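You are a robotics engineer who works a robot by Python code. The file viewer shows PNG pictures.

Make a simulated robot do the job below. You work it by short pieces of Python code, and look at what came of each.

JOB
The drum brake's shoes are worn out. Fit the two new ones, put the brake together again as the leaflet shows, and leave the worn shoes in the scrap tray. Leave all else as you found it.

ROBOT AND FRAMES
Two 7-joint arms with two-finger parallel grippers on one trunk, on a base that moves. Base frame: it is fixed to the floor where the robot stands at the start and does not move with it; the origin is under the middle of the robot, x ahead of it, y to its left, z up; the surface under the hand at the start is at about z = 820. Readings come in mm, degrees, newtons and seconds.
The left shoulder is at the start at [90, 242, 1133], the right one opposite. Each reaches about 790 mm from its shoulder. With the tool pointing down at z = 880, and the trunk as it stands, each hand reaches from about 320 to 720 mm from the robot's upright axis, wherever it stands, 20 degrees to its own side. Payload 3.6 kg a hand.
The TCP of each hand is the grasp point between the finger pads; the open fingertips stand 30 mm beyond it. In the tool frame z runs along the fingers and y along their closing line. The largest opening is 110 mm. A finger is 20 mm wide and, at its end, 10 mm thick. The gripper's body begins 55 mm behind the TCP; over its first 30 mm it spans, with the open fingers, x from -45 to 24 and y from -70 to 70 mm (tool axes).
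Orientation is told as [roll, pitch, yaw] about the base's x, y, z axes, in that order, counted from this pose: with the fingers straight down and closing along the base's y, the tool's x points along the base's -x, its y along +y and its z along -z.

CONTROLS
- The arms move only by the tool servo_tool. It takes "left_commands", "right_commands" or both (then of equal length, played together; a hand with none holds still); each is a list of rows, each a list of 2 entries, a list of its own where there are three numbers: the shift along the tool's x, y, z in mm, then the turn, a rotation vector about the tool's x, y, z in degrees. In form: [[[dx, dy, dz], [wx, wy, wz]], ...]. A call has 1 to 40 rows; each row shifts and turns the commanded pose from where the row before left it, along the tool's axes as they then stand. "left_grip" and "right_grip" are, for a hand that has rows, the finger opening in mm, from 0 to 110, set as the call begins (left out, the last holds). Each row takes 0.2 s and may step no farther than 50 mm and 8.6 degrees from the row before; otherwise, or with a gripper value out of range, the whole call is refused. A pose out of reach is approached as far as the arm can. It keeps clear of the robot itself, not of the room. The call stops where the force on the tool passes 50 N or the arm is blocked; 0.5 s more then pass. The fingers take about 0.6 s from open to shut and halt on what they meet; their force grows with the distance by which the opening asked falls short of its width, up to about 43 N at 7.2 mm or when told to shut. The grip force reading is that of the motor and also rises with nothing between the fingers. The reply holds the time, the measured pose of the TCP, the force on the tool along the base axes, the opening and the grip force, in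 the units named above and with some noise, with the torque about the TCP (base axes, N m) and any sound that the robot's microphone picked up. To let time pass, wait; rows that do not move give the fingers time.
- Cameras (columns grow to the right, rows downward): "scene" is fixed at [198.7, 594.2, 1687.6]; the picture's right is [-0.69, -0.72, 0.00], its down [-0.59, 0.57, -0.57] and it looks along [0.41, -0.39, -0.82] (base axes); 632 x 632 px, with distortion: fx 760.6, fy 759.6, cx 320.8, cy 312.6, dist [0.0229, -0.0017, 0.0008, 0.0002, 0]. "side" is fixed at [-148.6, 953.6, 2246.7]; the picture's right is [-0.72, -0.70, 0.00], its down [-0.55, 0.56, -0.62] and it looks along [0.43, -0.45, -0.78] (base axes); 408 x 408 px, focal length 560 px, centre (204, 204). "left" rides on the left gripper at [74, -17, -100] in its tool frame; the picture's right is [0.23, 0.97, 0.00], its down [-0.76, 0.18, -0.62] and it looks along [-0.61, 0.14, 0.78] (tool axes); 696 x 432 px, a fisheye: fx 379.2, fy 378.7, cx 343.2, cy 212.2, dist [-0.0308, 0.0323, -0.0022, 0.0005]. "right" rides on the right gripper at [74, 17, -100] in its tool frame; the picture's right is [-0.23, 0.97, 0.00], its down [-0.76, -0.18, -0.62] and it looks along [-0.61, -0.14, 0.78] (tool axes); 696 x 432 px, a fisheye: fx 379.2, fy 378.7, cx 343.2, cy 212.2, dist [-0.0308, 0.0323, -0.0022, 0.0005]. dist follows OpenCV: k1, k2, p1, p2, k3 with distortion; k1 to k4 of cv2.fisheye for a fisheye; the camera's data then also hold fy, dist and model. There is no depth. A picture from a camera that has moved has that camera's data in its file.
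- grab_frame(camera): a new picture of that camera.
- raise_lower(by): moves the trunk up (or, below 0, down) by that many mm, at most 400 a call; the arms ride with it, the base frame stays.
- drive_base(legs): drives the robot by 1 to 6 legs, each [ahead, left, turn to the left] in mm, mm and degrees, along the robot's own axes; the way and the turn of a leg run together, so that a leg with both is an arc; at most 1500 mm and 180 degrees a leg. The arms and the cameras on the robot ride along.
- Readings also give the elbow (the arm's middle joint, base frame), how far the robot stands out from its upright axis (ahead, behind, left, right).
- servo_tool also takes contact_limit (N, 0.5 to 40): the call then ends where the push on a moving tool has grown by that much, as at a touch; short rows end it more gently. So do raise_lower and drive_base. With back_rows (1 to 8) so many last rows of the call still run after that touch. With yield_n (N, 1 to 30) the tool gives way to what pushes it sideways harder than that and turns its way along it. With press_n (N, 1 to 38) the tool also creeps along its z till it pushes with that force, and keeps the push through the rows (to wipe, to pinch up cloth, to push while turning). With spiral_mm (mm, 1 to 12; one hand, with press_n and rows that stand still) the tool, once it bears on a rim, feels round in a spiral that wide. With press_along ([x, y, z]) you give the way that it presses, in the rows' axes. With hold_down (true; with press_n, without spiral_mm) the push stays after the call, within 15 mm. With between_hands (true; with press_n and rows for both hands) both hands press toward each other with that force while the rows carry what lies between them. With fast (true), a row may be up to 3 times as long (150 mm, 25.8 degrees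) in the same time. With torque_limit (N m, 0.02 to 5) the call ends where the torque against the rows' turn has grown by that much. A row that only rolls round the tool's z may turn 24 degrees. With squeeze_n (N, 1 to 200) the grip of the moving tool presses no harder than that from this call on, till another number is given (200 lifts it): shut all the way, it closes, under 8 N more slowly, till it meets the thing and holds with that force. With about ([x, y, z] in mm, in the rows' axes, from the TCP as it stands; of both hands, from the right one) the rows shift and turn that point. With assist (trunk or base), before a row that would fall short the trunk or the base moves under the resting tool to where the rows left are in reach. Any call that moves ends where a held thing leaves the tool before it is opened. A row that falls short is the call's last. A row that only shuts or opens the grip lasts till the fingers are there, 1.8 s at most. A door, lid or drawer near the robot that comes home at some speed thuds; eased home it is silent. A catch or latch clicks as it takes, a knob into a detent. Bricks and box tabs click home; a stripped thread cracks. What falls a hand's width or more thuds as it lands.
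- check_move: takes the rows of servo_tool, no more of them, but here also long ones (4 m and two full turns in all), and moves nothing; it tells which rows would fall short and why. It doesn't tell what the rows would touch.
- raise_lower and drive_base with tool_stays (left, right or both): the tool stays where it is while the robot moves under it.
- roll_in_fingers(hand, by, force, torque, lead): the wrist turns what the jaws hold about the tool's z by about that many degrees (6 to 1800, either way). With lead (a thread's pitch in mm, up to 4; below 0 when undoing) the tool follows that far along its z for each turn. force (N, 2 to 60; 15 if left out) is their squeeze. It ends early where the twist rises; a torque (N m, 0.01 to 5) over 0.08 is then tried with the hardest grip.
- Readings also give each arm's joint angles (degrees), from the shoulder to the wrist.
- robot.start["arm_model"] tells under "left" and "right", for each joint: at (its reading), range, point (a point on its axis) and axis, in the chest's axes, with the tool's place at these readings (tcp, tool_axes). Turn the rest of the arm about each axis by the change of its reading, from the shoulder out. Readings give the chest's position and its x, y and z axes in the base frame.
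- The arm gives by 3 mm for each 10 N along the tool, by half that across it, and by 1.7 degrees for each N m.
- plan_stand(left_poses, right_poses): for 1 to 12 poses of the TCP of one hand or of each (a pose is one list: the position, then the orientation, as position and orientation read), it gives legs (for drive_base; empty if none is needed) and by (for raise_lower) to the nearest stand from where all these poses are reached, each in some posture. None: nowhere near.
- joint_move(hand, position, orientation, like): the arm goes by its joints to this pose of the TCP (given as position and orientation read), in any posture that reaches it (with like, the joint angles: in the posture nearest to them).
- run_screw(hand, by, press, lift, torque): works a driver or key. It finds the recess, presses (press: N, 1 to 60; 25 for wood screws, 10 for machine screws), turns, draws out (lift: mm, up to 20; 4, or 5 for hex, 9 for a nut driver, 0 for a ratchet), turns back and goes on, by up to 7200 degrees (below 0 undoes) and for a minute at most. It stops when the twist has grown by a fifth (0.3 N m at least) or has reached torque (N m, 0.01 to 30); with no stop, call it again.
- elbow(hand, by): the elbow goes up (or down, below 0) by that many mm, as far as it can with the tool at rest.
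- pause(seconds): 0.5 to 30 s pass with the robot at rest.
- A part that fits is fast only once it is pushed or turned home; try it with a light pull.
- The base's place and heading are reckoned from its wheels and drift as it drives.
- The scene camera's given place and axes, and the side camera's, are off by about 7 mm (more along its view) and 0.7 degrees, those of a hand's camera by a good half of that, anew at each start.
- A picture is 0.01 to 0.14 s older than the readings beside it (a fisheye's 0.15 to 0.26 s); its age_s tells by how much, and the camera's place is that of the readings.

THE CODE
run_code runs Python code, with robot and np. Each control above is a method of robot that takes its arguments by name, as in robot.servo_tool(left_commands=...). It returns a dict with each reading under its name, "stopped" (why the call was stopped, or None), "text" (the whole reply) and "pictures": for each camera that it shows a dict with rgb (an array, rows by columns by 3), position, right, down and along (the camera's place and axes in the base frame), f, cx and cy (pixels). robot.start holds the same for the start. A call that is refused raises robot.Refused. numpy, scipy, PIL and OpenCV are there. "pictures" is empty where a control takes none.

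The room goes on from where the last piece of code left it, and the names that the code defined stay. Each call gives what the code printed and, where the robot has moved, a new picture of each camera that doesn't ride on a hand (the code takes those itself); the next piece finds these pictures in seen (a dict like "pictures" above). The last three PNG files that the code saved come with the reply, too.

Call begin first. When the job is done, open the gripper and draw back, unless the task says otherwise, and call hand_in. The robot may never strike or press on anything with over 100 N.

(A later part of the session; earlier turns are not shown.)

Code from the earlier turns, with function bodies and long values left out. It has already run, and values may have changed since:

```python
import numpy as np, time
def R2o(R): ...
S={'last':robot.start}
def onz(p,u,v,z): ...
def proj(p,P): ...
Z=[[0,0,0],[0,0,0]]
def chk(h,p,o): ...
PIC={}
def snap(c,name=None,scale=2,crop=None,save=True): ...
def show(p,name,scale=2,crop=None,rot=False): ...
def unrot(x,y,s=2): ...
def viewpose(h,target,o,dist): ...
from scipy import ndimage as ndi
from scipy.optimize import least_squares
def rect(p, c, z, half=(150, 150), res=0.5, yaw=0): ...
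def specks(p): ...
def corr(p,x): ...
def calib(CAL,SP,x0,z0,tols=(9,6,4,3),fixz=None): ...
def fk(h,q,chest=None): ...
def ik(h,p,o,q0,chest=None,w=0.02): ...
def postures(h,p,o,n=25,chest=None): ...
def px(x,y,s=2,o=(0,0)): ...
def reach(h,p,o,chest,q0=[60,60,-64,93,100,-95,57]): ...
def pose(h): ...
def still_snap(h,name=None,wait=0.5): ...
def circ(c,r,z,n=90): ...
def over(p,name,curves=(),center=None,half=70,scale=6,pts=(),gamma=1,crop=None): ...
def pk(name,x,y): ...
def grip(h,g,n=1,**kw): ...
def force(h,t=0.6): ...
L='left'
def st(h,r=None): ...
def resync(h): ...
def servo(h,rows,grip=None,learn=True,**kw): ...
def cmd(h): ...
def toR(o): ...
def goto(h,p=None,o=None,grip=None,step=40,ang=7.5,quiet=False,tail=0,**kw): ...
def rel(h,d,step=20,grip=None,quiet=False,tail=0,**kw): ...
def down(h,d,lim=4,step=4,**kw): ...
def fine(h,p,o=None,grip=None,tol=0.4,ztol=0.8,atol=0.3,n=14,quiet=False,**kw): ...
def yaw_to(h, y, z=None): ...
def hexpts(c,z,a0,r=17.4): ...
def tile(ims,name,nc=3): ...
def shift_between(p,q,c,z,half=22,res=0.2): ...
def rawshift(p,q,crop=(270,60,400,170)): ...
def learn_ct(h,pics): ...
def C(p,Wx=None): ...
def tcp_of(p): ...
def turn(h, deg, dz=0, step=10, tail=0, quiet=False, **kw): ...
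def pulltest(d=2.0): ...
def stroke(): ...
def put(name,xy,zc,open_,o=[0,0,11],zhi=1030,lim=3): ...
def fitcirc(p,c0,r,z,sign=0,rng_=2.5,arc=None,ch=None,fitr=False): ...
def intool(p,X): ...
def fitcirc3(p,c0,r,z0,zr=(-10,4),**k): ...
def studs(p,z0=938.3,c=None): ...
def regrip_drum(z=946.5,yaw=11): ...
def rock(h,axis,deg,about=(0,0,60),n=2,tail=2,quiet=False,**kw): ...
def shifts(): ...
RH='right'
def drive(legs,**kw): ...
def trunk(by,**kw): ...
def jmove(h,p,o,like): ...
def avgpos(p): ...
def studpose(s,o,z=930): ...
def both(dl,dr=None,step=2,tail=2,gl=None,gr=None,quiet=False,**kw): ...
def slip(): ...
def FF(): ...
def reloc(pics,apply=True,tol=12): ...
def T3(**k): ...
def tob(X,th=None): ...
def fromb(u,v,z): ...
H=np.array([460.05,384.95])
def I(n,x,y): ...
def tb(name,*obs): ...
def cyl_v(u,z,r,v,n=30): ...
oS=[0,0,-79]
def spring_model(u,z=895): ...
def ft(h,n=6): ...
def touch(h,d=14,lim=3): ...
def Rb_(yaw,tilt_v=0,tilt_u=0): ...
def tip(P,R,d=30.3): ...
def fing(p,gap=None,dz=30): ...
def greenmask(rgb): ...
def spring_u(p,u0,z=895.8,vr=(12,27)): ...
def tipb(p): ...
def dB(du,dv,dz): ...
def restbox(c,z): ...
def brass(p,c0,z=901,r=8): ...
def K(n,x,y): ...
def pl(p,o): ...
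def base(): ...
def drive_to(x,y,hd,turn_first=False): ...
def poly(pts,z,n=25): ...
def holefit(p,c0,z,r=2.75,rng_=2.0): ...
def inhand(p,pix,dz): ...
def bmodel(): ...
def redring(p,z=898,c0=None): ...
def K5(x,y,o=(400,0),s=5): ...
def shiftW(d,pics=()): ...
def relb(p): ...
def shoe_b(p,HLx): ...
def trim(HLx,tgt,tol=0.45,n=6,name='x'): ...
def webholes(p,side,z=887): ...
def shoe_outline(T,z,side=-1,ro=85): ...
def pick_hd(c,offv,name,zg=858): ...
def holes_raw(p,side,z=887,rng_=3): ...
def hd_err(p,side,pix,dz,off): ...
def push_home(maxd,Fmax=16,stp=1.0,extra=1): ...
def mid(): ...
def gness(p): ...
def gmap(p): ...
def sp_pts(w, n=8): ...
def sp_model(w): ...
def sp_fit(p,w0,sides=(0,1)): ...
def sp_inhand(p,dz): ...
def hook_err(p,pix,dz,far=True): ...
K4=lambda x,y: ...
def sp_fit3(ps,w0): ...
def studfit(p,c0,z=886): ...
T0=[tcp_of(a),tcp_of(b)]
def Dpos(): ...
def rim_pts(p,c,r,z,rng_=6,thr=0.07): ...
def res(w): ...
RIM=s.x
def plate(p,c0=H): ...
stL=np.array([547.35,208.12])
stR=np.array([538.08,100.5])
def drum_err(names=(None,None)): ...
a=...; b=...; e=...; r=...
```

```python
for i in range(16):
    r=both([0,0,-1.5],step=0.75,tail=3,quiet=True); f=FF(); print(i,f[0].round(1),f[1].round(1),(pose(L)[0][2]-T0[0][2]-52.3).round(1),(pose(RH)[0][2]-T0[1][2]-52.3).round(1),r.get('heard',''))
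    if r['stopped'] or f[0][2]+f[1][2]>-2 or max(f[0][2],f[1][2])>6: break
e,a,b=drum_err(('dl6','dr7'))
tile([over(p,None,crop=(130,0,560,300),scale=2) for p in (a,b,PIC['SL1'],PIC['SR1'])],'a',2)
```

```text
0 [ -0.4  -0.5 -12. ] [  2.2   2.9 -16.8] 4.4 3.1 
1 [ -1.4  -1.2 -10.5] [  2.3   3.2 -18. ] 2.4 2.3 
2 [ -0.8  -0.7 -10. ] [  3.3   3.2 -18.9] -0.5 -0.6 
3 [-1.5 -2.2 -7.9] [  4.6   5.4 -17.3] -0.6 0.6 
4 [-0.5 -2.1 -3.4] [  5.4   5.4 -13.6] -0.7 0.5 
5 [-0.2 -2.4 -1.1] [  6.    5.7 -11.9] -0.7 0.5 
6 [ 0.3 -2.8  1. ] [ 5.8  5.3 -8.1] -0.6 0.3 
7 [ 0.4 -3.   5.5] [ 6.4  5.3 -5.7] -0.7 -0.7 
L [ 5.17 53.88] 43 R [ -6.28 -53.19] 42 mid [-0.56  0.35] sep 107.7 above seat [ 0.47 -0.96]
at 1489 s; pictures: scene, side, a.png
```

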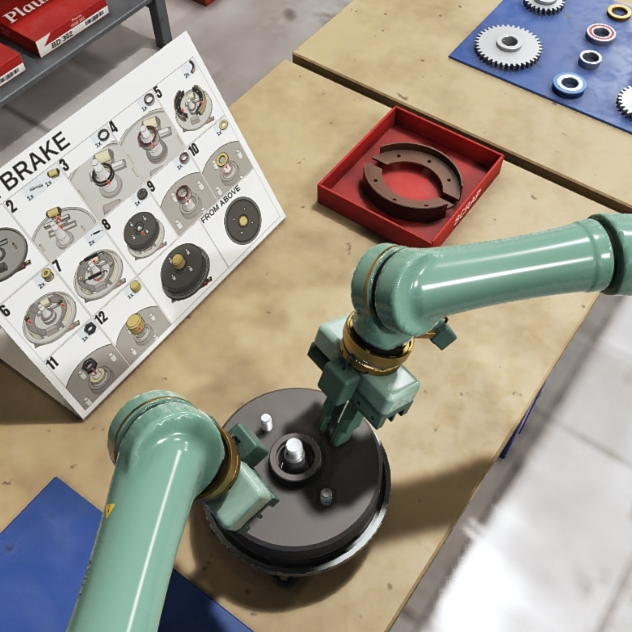

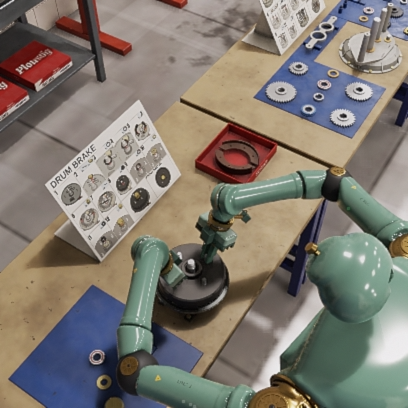

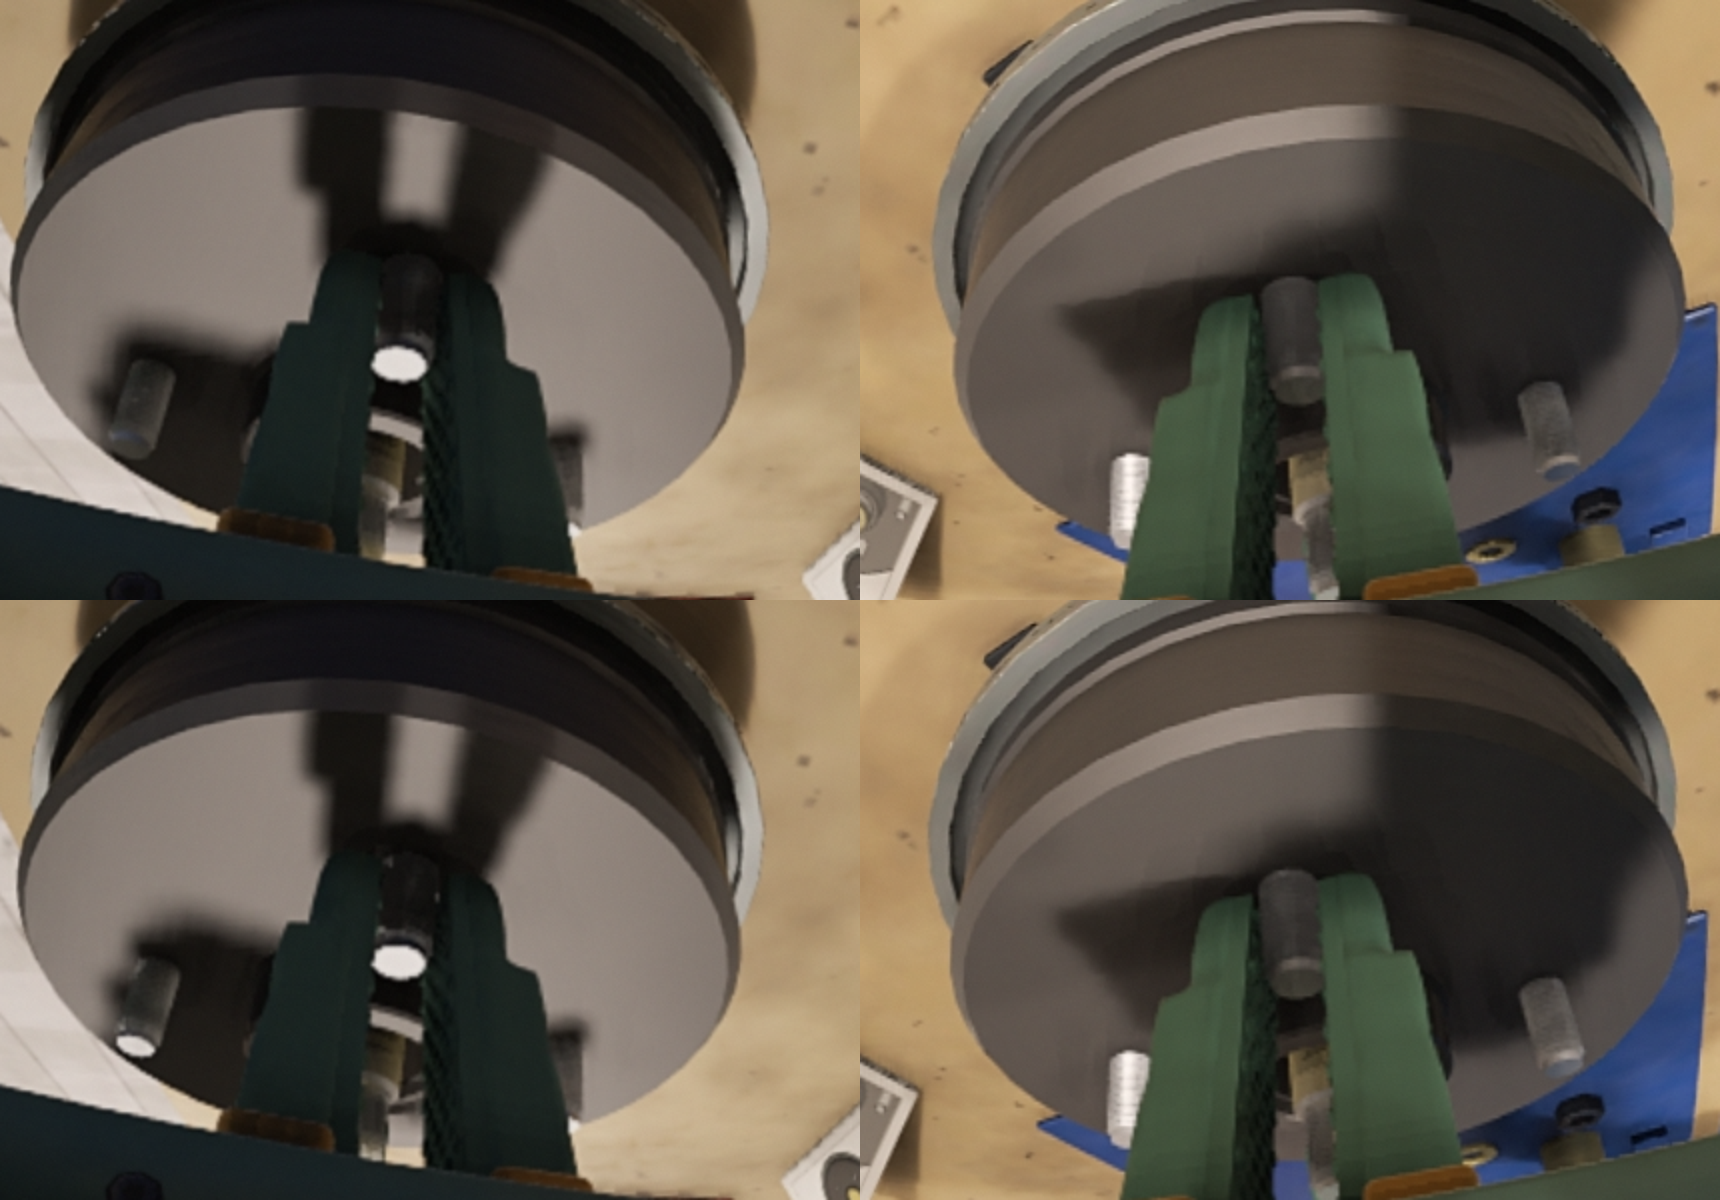

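```python
both([0,0,2],[0,0,-2],step=0.7,tail=3)
both([0,0,0],gl=30,gr=30,tail=4); resync(L); resync(RH)
r=both([0,3,45],[0,-3,45],step=4,tail=1,contact_limit=5)
a=still_snap(L,'dl7'); b=still_snap(RH,'dr8')
resync(L); resync(RH)
both([0,25,60],[0,-45,90],step=15,tail=1,quiet=True)
bb=base(); goto(RH,[bb[0]+430,bb[1]-285,1130],[0,0,30],grip=110,step=25,ang=6)
goto(L,fromb(0,40,1040),oS,grip=100,tail=1); p=still_snap(L,'dd0'); show(p,'a')
print(plate(p,H+[-1,5]))
```

```text
l t1490 pos [463.2 447.6 948.1] ori [  0.1 -19.9 -94.5] Fm [ 1.4 -3.7  0.7] T [0.08, -0.08, -0.06] gap 10.6 gf 42.9  
r t1490 pos [452.2 326.6 949.8] ori [ -0.3 -20.6  85.4] Fm [ 4.1  5.4 -2.6] T [-0.04, 0.02, -0.03] gap 11.3 gf 42.8  
l t1493 pos [463.  447.  950.3] ori [ -0.3 -20.1 -94.4] Fm [ 0.1  0.  -2.1] T [0.01, -0.02, -0.01] gap 30.0 gf 0.1  
r t1493 pos [452.7 327.5 950.2] ori [ -0.3 -19.8  85.4] Fm [-0.   0.  -1.9] T [-0.03, -0.02, 0.01] gap 29.9 gf 0.1  
l t1496 pos [461.7 449.8 991. ] ori [  0.1 -19.7 -94.4] F [-0.6 -0.6  0.6] T [0.01, 0.0, -0.01] gap 30.0 gf 0.0  
r t1496 pos [451.2 323.2 988. ] ori [ -0.3 -20.   85.4] F [ 0.8  0.2 -0.3] T [0.01, 0.01, 0.02] gap 29.9 gf 0.0  
r t1501 pos [ 349.6  103.3 1130.5] ori [-0.   0.3 30.1] F [-0.5 -0.5  0.1] T [-0.02, 0.01, -0.05] gap 109.7 gf 0.0  
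l t1502 pos [ 453.9  426.4 1039.2] ori [  0.   -0.1 -79. ] F [0.5 0.5 0.9] T [-0.03, 0.01, -0.03] gap 100.4 gf 0.1  
(array([458.56, 389.09]), 35, np.float64(0.25), array([-180, -165,    0,   15,   30,   45,  150,  165]))
at 1503 s; pictures: scene, side, a.png
```

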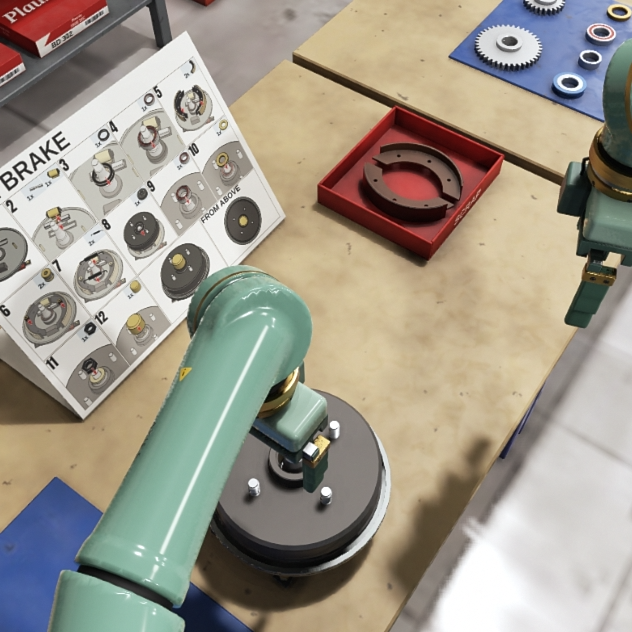

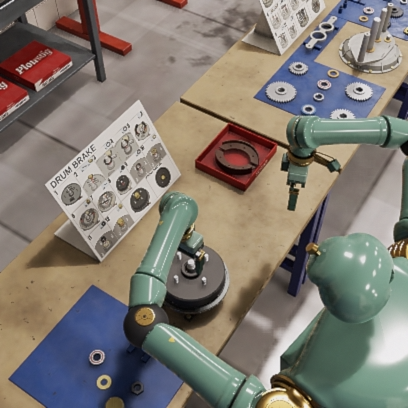

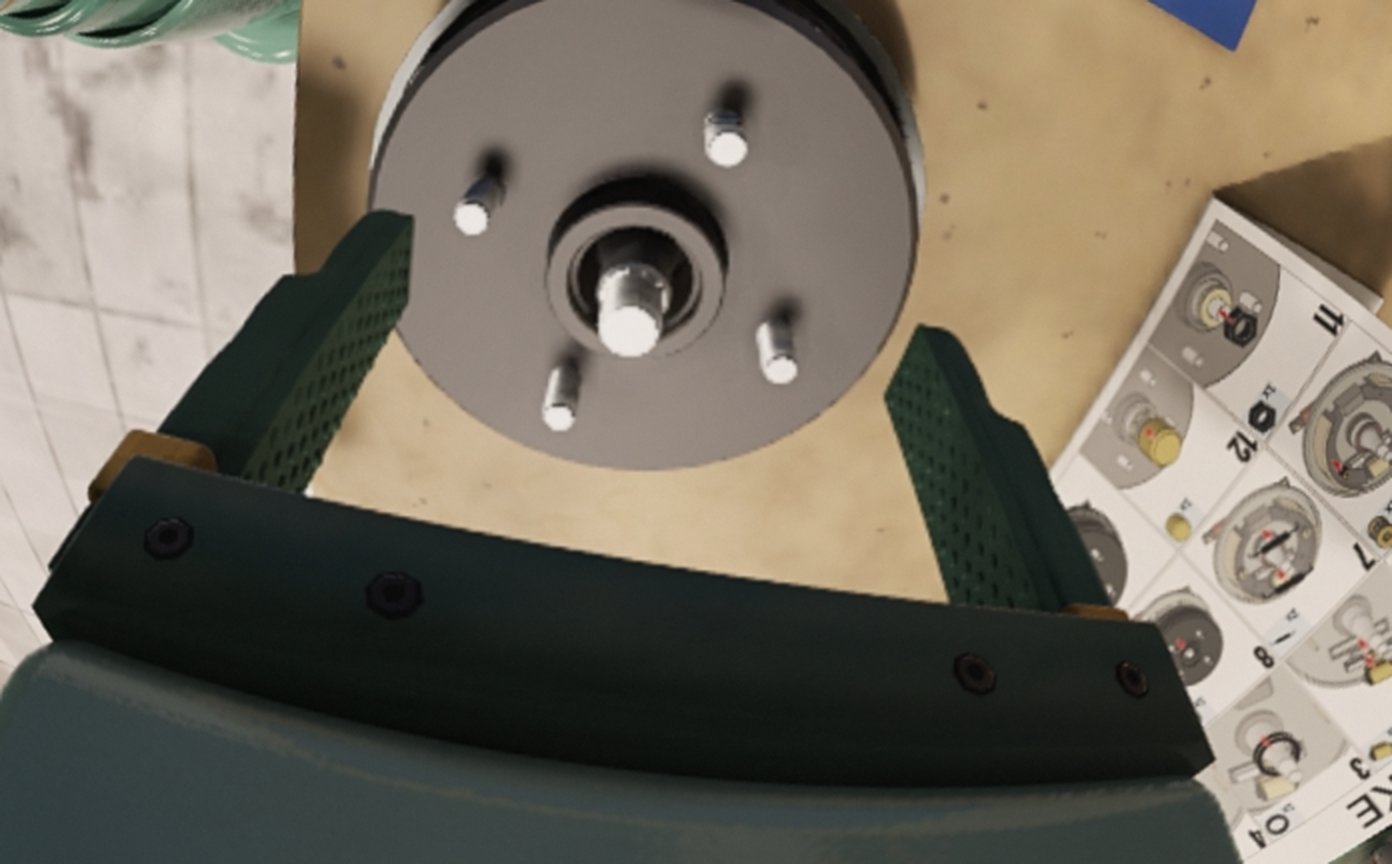

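```python
goto(L,[470,600,1060],oS,tail=1,quiet=True)
r=drive_to(-30,148,0)
ps=[]
for uv in [(100,30),(135,-70),(120,120),(0,40)]:
    goto(L,fromb(*uv,1030),oS,tail=1,quiet=True); ps.append(still_snap(L))
reloc(ps); p=ps[-1]; PIC['dd1']=p; print(plate(p),base())
def hubfit(p):
    c1,s1=fitcirc(p,H,20.0,932.4,sign=0,rng_=3); c2,s2=fitcirc(p,H,7.7,959,sign=-1,rng_=3); return c1,s1,c2,s2
c1,s1,c2,s2=hubfit(p); print(c1,s1,c2,s2)
over(p,'a',[circ(H,20,932.4,60),circ(H,28,932.4,60),circ(H,7.7,959,30),circ(H,53.3,938.3,90)],center=[*H,935],half=100,scale=5,gamma=0.7)
```

```text
base [-82.2  390.27   0.81]
drive None [-23.2, 132.3, 1.9] [616.0, 282.0, 469.0, 567.0]
base [-25.78 131.26   0.91]
reloc [ 1.83 -3.91 -0.23] at [648.91 451.18] n 32 of 56 rms 0.33
(array([459.63, 384.97]), 25, np.float64(0.18), array([-180,   15,   30,   45,  150,  165])) [-25.33 130.47   0.78]
[458.36 385.06] 4.673715008812985 [460.01 384.65] 5.830622865920618
at 1515 s; pictures: scene, side, a.png
```

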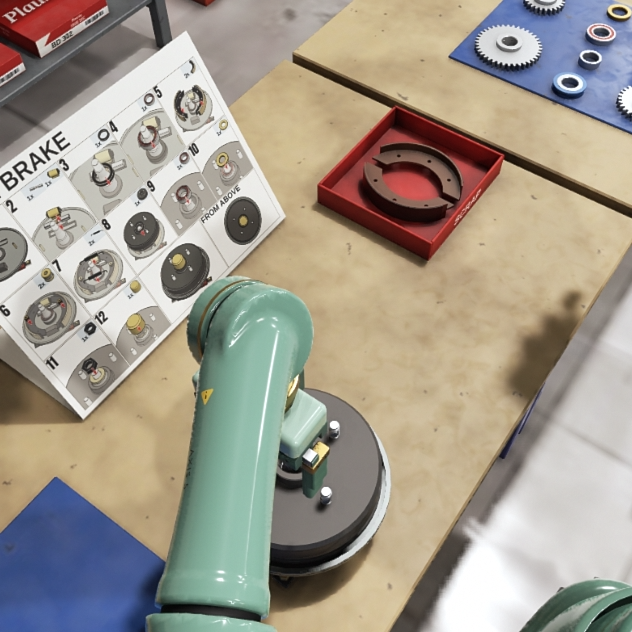

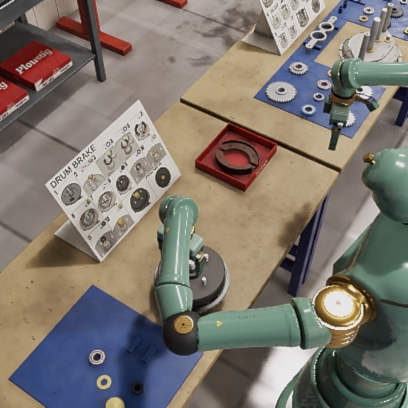

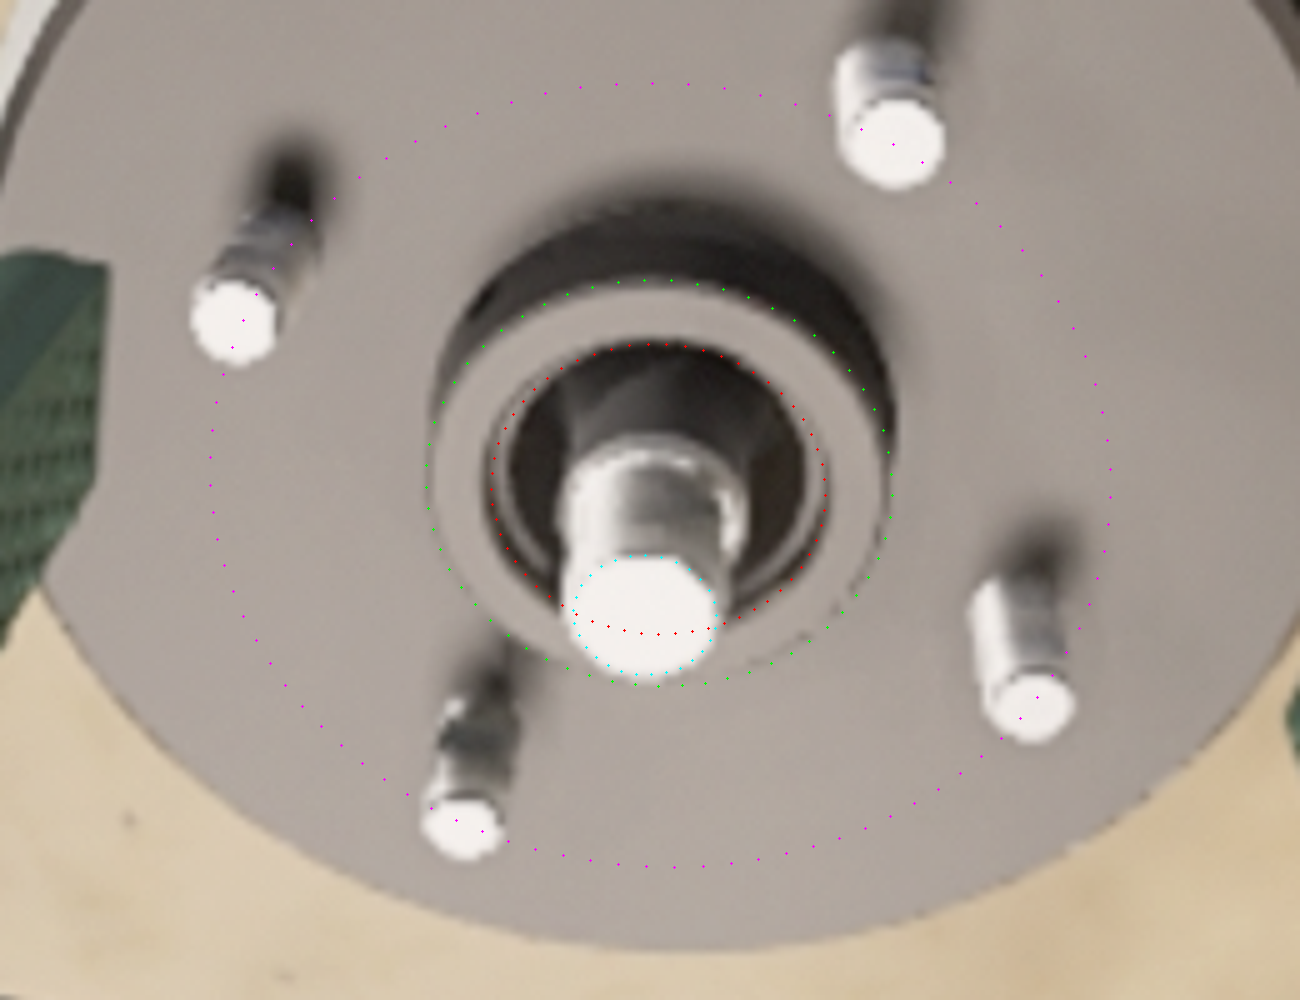

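```python
q,crop,sc=S['ov']['a']; s0=onz(q,(897+.5)/sc-.5+crop[0],(144+.5)/sc-.5+crop[1],938.3); phi=np.degrees(np.arctan2(s0[1]-H[1],s0[0]-H[0])); print(s0,phi)
Hc=np.array(H)+[-0.3,0]
P_=lambda ph,z:[Hc[0]+53.3*np.cos(np.radians(ph)),Hc[1]+53.3*np.sin(np.radians(ph)),z]
goto(L,P_(phi,1010),[0,0,phi-180],grip=20,quiet=True,tail=1)
goto(L,P_(phi,978),step=10,quiet=True,tail=1)
r=down(L,23,3,3)
if not r['stopped']:
    Rt=cmd(L)[1]; ab=Rt.T@(np.r_[Hc,955]-cmd(L)[0]); tot=phi-56+4.3
    for k in range(3):
        r=servo(L,[[[0,0,0],[0,0,tot/18]]]*6+[Z],about=ab.tolist(),contact_limit=12); st(L)
        if r['stopped']: break
    force(L)
    servo(L,[[[0,0,0],[0,0,-2]]]*2+[Z],about=ab.tolist())
    rel(L,[0,0,30],step=5,contact_limit=5,quiet=True)
goto(L,[*cmd(L)[0][:2],1030],quiet=True); goto(L,fromb(0,40,1030),oS,grip=100,tail=1,quiet=True); p=still_snap(L,'dd2')
over(p,'a',[circ(H,20.7,932.4,60),circ(H,28,932.4,60),circ(H,7.7,959,30),circ(H,53.3,938.3,90)],center=[*H,935],half=100,scale=5,gamma=0.7,pts=[P_(56+90*k,938.3) for k in range(4)])
```

```text
[465.07 438.3  938.3 ] 84.62440096188283
l t1519 pos [466.9 437.1 954.7] ori [ -0.2   0.1 -95.4] F [ 0.3 -0.4 -0.5] T [0.03, 0.0, -0.04] gap 20.3 gf 0.0  
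l t1521 pos [476.8 435.4 953.4] ori [  -0.4    0.  -106.2] F [-3.5  1.4  1.2] T [0.02, 0.08, 0.01] gap 20.7 gf 2.0  
l t1523 pos [487.1 433.4 954.1] ori [  -0.3    0.  -117.4] F [-4.2  1.2 -0.7] T [0.01, 0.06, 0.02] gap 20.6 gf 2.0  
l t1524 pos [492.7 427.4 953.8] ori [  -0.2   -0.2 -128. ] F [-3.2  4.1  0.8] T [0.09, 0.07, 0.04] gap 20.7 gf 2.0  
l t1525 pos [493.  427.1 953.7] ori [  -0.3   -0.2 -128.4] Fm [-3.   4.2  1. ] T [0.06, 0.08, -0.04] gap 20.4 gf 3.7
at 1531 s; pictures: scene, side, a.png
```

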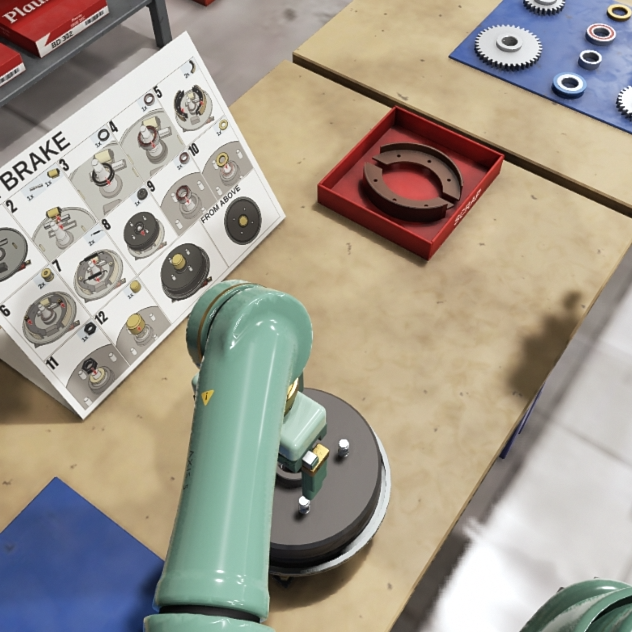

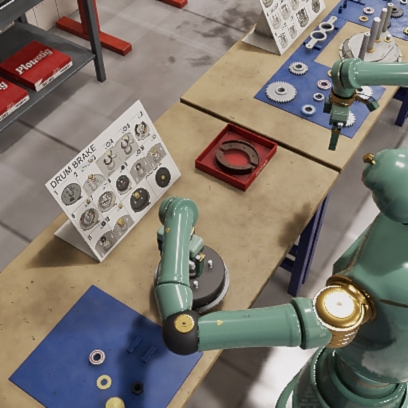

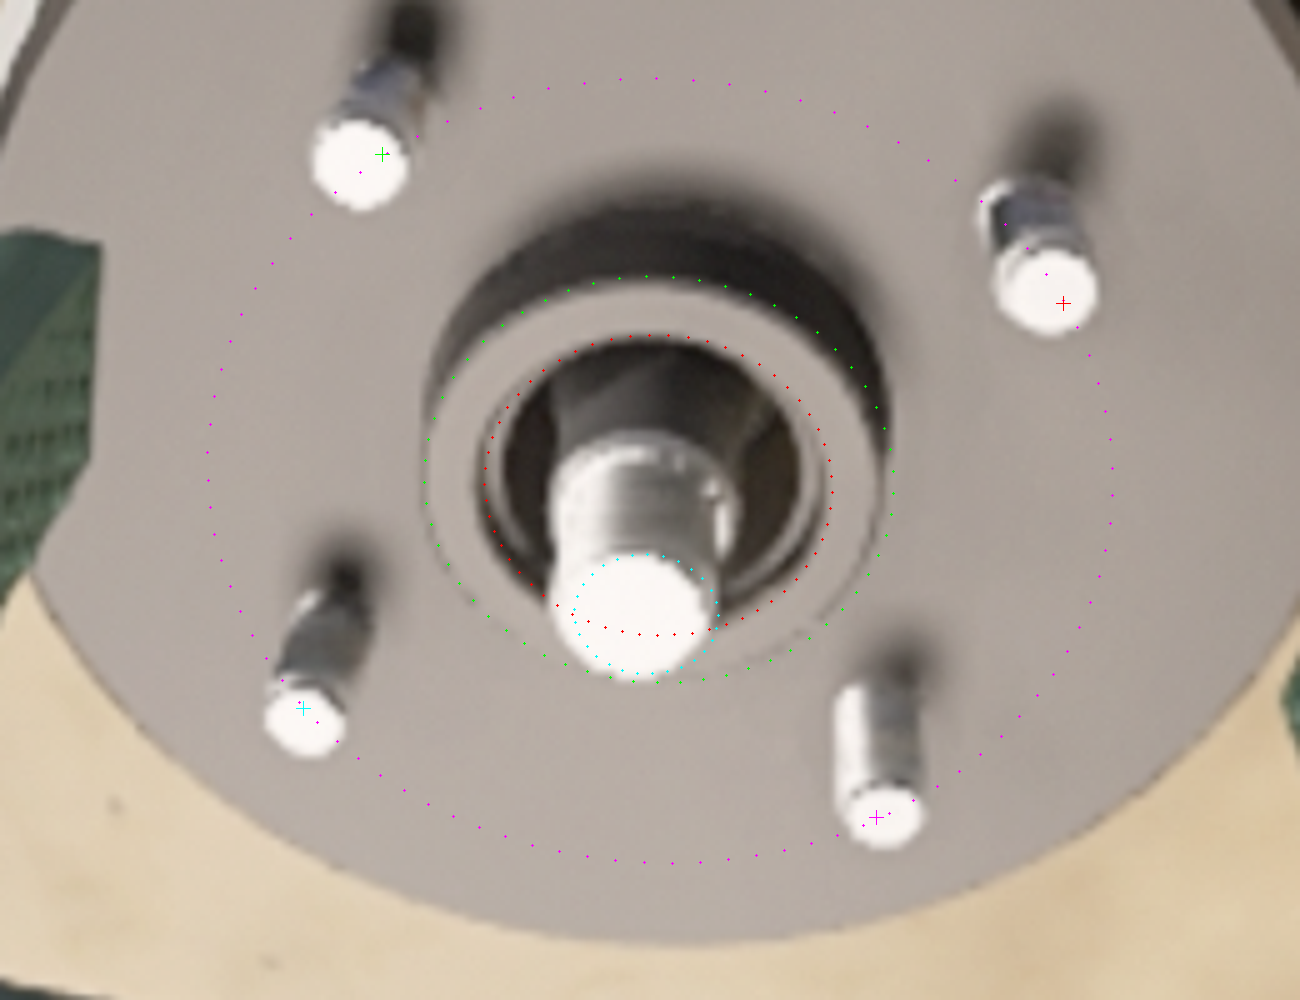

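```python
o11=[0,0,11]
goto(L,[490.5,714.7,1030],o11,grip=56,quiet=True,tail=1); goto(L,[490.5,714.7,905],step=25,tail=1)
p=still_snap(L,'br0'); show(p,'a')
for n in ('b0','b1','b2','bearing_put','w2','w3','w4','washer_put','nut0','nut1','nut2','nut3','nut4','nutmat','cap0','cap1','cap2'):
    print(n,tob(tcp_of(PIC[n])),R2o(PIC[n]['R']).round(1),PIC[n]['gap'])
tile([over(PIC[n],None,crop=(230,70,450,250),scale=3,gamma=0.8) for n in ('b1','b2','bearing_put','w3')],'b',2)
```

```text
l t1535 pos [493.8 714.2 903.8] ori [ 0.   0.1 11. ] F [ 0.4 -0.7  0.8] T [0.01, -0.04, -0.01] gap 56.4 gf 0.0  
b0 [  2.16  -0.65 986.6 ] [-0.1 -0.1 11.1] 53.5
b1 [  1.67  -0.46 965.81] [ 0.  -0.1 11.1] 38.6
b2 [   0.88    0.2  1005.06] [ 0.  -0.1 11.1] 38.6
bearing_put [ 93.01 318.18 863.75] [-0.1 -0.1 11.1] 38.6
w2 [  1.39   0.96 975.43] [ 0.2  0.  11. ] 26.0
w3 [  1.28  -0.21 972.22] [ 0.2  0.1 11. ] 35.4
w4 [  0.16   0.32 996.27] [ 0.2  0.1 11. ] 35.4
washer_put [ 36.52 360.82 855.67] [ 0.2  0.1 11. ] 35.4
nut0 [  0.17   0.83 977.77] [  0.    0.2 -19.3] 33.5
nut1 [  1.07   0.72 981.56] [  0.    0.3 -19.4] 33.5
nut2 [ -0.09   0.72 979.75] [-0.1 -0.1 12.6] 33.1
nut3 [  0.07   1.09 990.3 ] [ 0.   0.  70.3] 33.0
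nut4 [   1.11    1.46 1011.43] [ 0.1 -0.1 70.3] 33.0
nutmat [-48.75 323.76 912.14] [-0.2  0.2 10.9] 48.0
cap0 [   0.43   -0.06 1002.99] [ 0.   0.1 11. ] 75.5
cap1 [  0.02  -0.13 967.56] [ 0.1  0.  11. ] 46.8
cap2 [ -0.6   -0.11 984.59] [ 0.   0.1 11. ] 46.8
at 1536 s; pictures: scene, side, a.png, b.png
```

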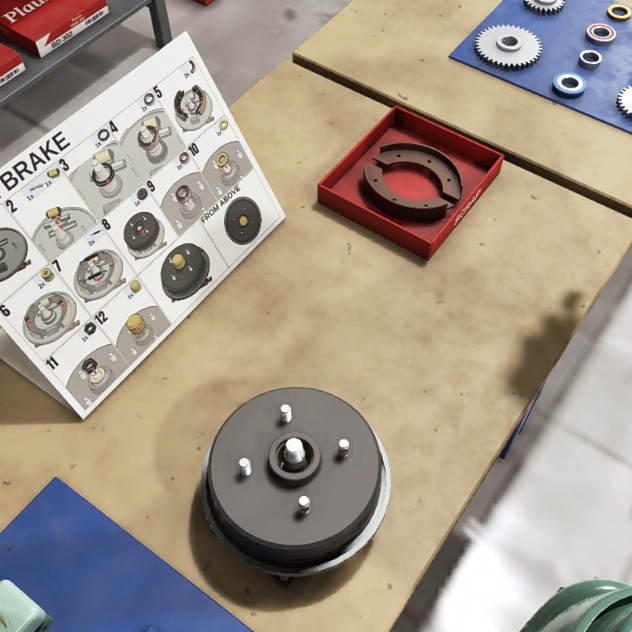

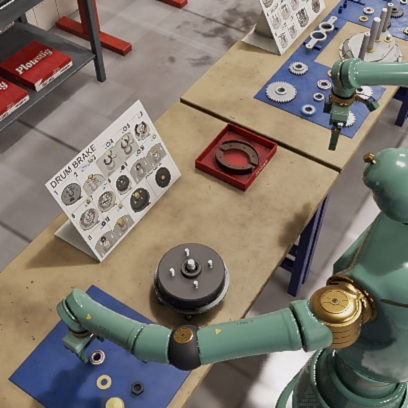

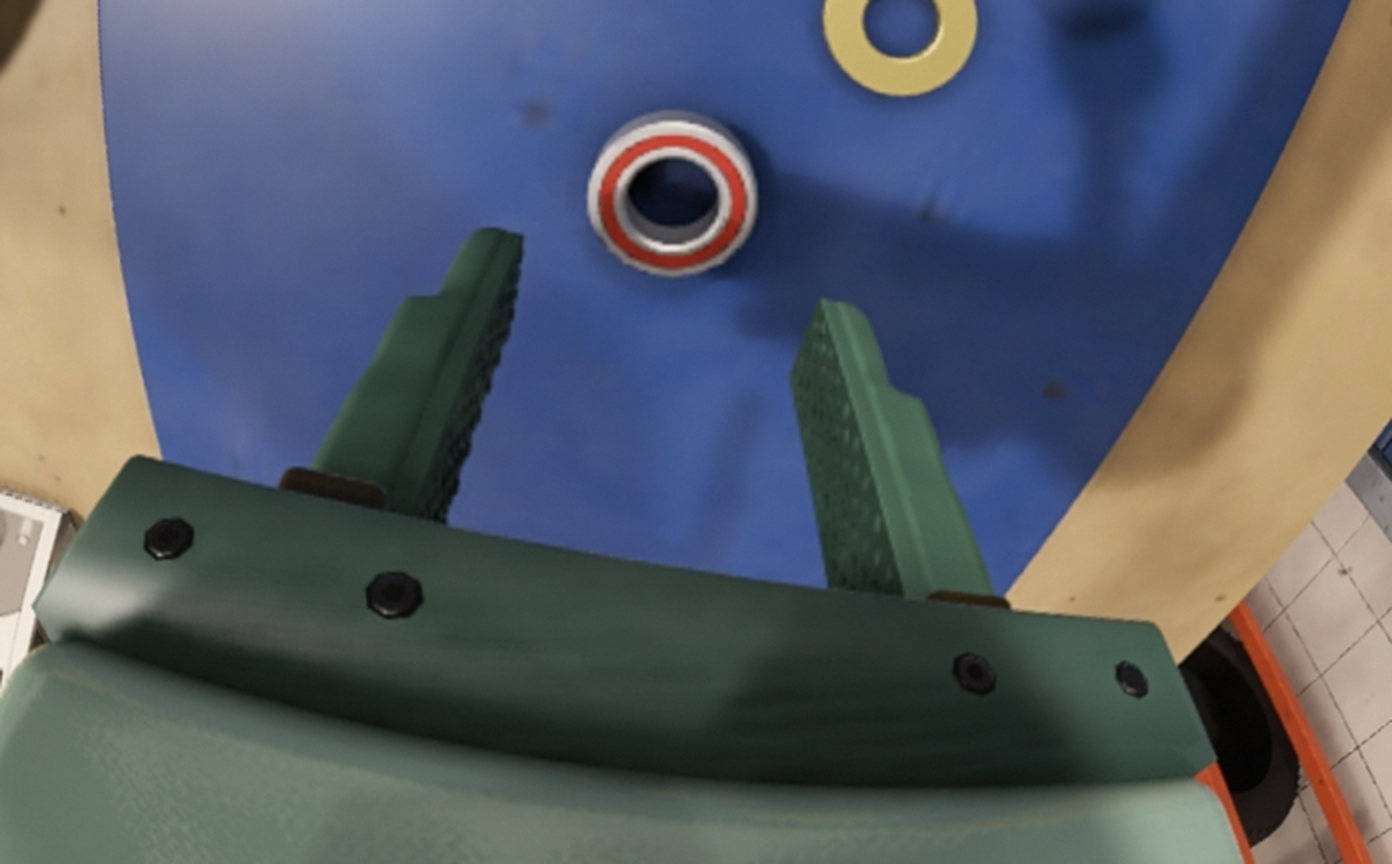

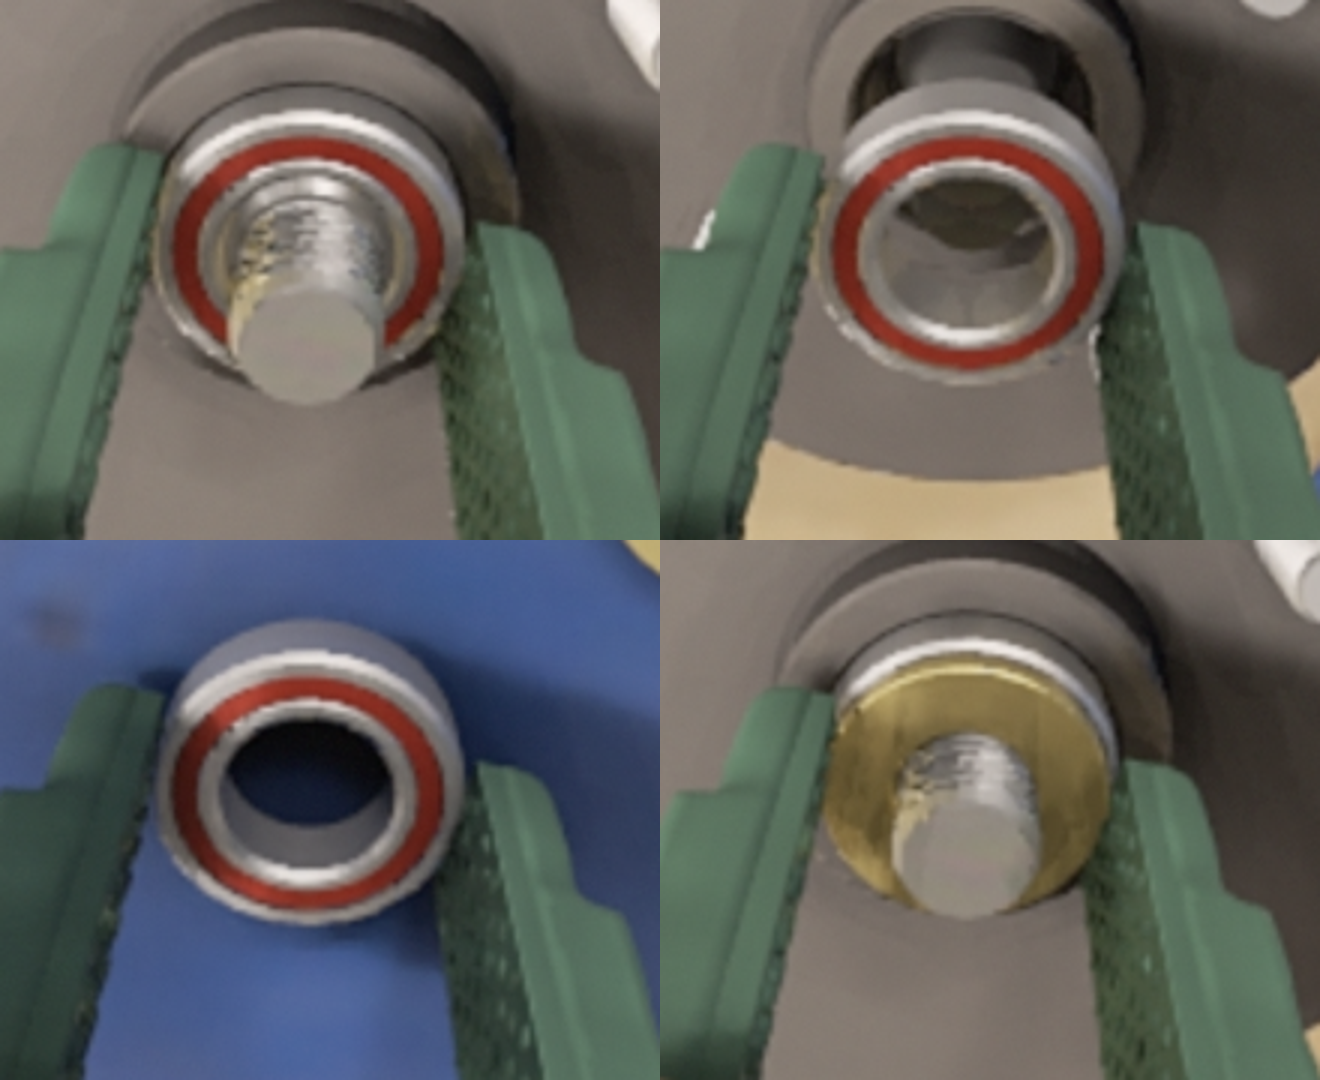

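```python
def ringfit(p,z,c0,r0=16):
    q=C(p); a=q['rgb'].astype(float); c0=np.array(c0,float)
    red=ndi.gaussian_filter((a[...,0]-(a[...,1]+a[...,2])/2)/(a.sum(2)/3+25),0.5); rs=np.arange(r0-9,r0+9,0.1)
    for it in range(2):
        pts=[]
        for an in np.radians(np.arange(0,360,4)):
            u=np.array([np.cos(an),np.sin(an)]); uv=proj(q,np.c_[c0[:2]+rs[:,None]*u,np.full(len(rs),z)])
            s=ndi.map_coordinates(red,[uv[:,1],uv[:,0]],order=1); i=s.argmax()
            if s[i]<0.42: continue
            m=(s>0.55*s[i]); lab,_=ndi.label(m); m=lab==lab[i]
            if m[0] or m[-1] or not 1.5<m.sum()*0.1<5.5: continue
            pts.append(c0[:2]+u*np.sum(rs[m]*s[m])/s[m].sum())
        pts=np.array(pts)
        if len(pts)<20: return None
        s=least_squares(lambda w:np.linalg.norm(pts-w[:2],axis=1)-w[2],[*c0[:2],r0],loss='soft_l1',f_scale=0.15); c0=s.x
    return s.x
x=ringfit(PIC['b1'],940.5,H); print('ref',x,PIC['b1']['R'].T@(np.r_[x[:2],940.5]-tcp_of(PIC['b1'])))
x=ringfit(p,838.5,[490.5,714.7]); T=tcp_of(p); print(x,T)
rel(L,[x[0]-T[0],x[1]-T[1],880-T[2]],step=8,learn=False,quiet=True,tail=1)
p=still_snap(L,'br1'); x=ringfit(p,838.5,x[:2]); T=tcp_of(p); print(x,T)
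assert x is not None and np.linalg.norm(x[:2]-T[:2])<4
rel(L,[0.7*(x[0]-T[0]),0.7*(x[1]-T[1]),0],learn=False,quiet=True)
r=down(L,T[2]-863.5,4,3,learn=False)
p=still_snap(L,'br2'); x=ringfit(p,838.5,x[:2]); T=tcp_of(p); l=p['R'].T@(np.r_[x[:2],838.5]-T); print(l)
if np.hypot(l[0],l[1])>1.0: rel(L,[0.8*(x[0]-T[0]),0.8*(x[1]-T[1]),0],learn=False,quiet=True,tail=1)
grip(L,44,n=2); grip(L,0,n=5)
p=still_snap(L,'br3'); x=ringfit(p,838.5,x[:2]); T=tcp_of(p); lB=p['R'].T@(np.r_[x[:2],838.5]-T); print(lB,x[2])
rel(L,[0,0,30],step=8,tail=2); p=still_snap(L,'br4')
tile([over(PIC[n],None,crop=(230,70,450,250),scale=3,gamma=0.8) for n in ('br4','b2')],'a',2)
```

```text
ref [459.71 384.42  15.47] [ 2.15  0.01 25.31]
[485.62 712.69  15.3 ] [493.73 715.52 904.44]
[485.11 713.29  15.39] [483.63 712.74 879.55]
l t1539 pos [484.9 714.  861.3] ori [ 0.   0.  10.9] F [-0.4 -0.2 -0.4] T [0.0, -0.04, 0.01] gap 56.4 gf 0.0  
[ 0.27 -0.35 23.55]
l t1540 pos [486.1 714.3 862.4] ori [ 0.   0.  10.9] Fm [ 0.2  0.1 -0.1] T [0.03, -0.04, -0.02] gap 44.7 gf 0.0  
l t1542 pos [485.7 714.6 862.4] ori [ 0.   0.3 11. ] Fm [-0.1 -0.2  0.1] T [0.0, 0.01, 0.03] gap 39.1 gf 43.5  
[-0.2  -0.52 24.06] 15.367198147124453
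l t1544 pos [483.5 713.5 893. ] ori [ 0.   0.3 11. ] Fm [-0.   0.  -0.9] T [-0.01, -0.01, 0.0] gap 39.1 gf 42.6
at 1545 s; pictures: scene, side, a.png
```

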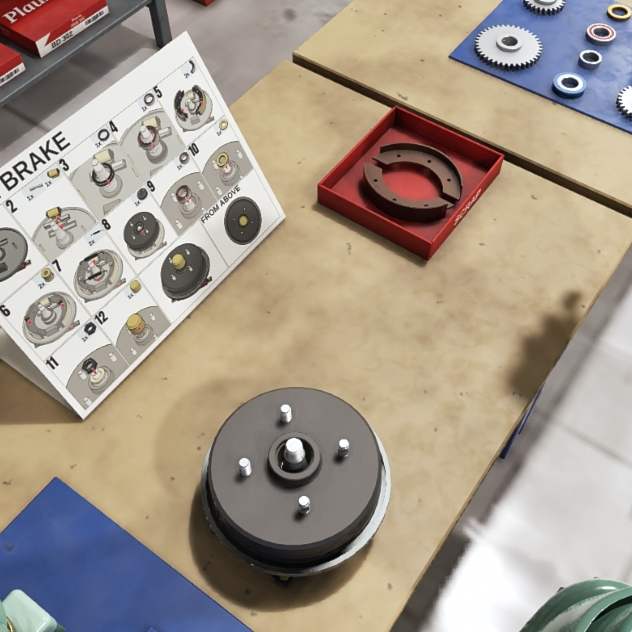

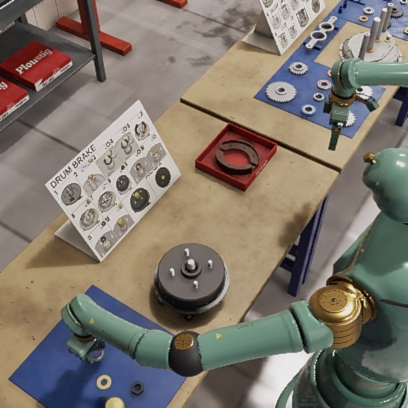

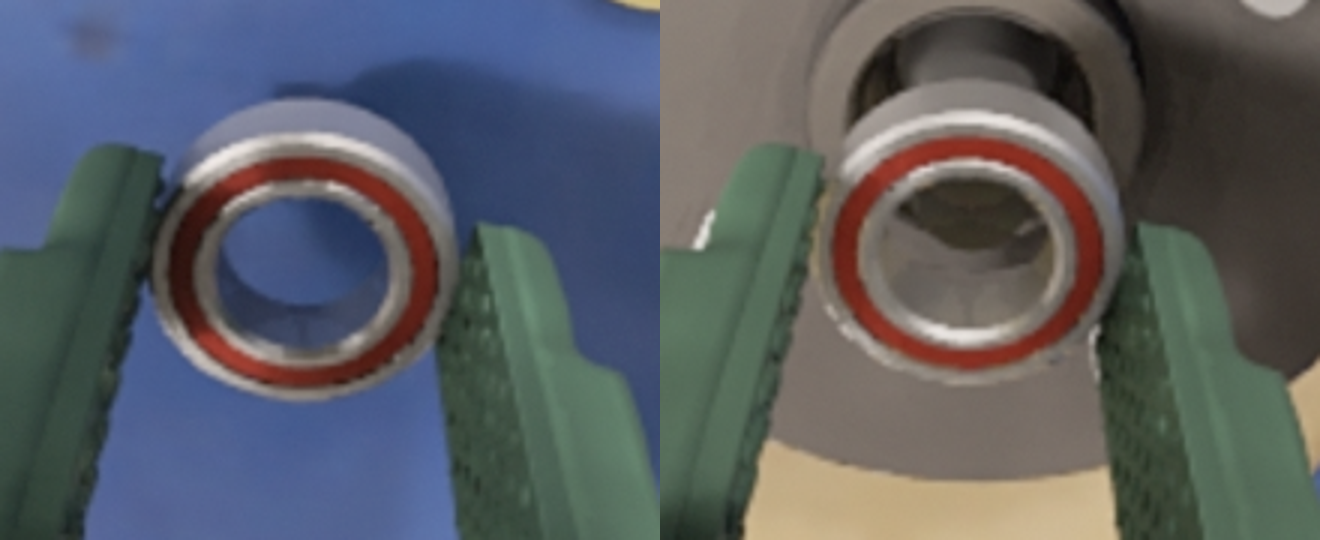

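```python
goto(L,[*cmd(L)[0][:2],1035],quiet=True,tail=1); goto(L,[*H,1035],o11,step=25,quiet=True,tail=1)
goto(L,[*H,1005],step=10,tail=1)
def hubc(p,arc=None):
    c,s=fitcirc(p,H,27.3,932.4,sign=-1,rng_=4,arc=np.arange(100,283,3) if arc is None else arc); return c,s
def studsc(p,a0=58):
    out=[]
    for k in range(4):
        an=np.radians(a0+90*k); u=np.array([np.cos(an),np.sin(an)]); c,s=fitcirc(p,np.array(H)+53.3*u,5.2,938.3,sign=0,rng_=3); out.append([*(c-53.3*u-H),s])
    return np.array(out)
p=still_snap(L,'br5'); T=tcp_of(p); x=ringfit(p,T[2]-24.5,T[:2]); c,s=hubc(p); print('bearing',x,'hub',c,s); print(studsc(p))
pb_=PIC['b2']; print('ref',ringfit(pb_,tcp_of(pb_)[2]-25,H),hubc(pb_))
over(p,'a',[circ(c,27.3,932.4,60),circ(c,20.7,932.4,60),circ(x[:2],x[2],T[2]-24.5,60)],crop=(200,10,480,250),scale=4,gamma=0.8)
```

```text
l t1550 pos [ 459.9  387.6 1004.2] ori [ 0.   0.3 11. ] F [0.4 0.3 0.1] T [0.01, -0.01, -0.03] gap 39.1 gf 43.6  
bearing [460.06 387.42  15.42] hub [459.12 383.29] 4.592384602731536
[[-3.56 -1.86  3.41]
 [-1.05 -1.2   6.11]
 [-0.05 -2.55  7.26]
 [-3.92 -3.45  2.36]]
ref [458.57 384.3   15.4 ] (array([460.08, 385.15]), np.float64(4.623819443196581))
at 1551 s; pictures: scene, side, a.png
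```

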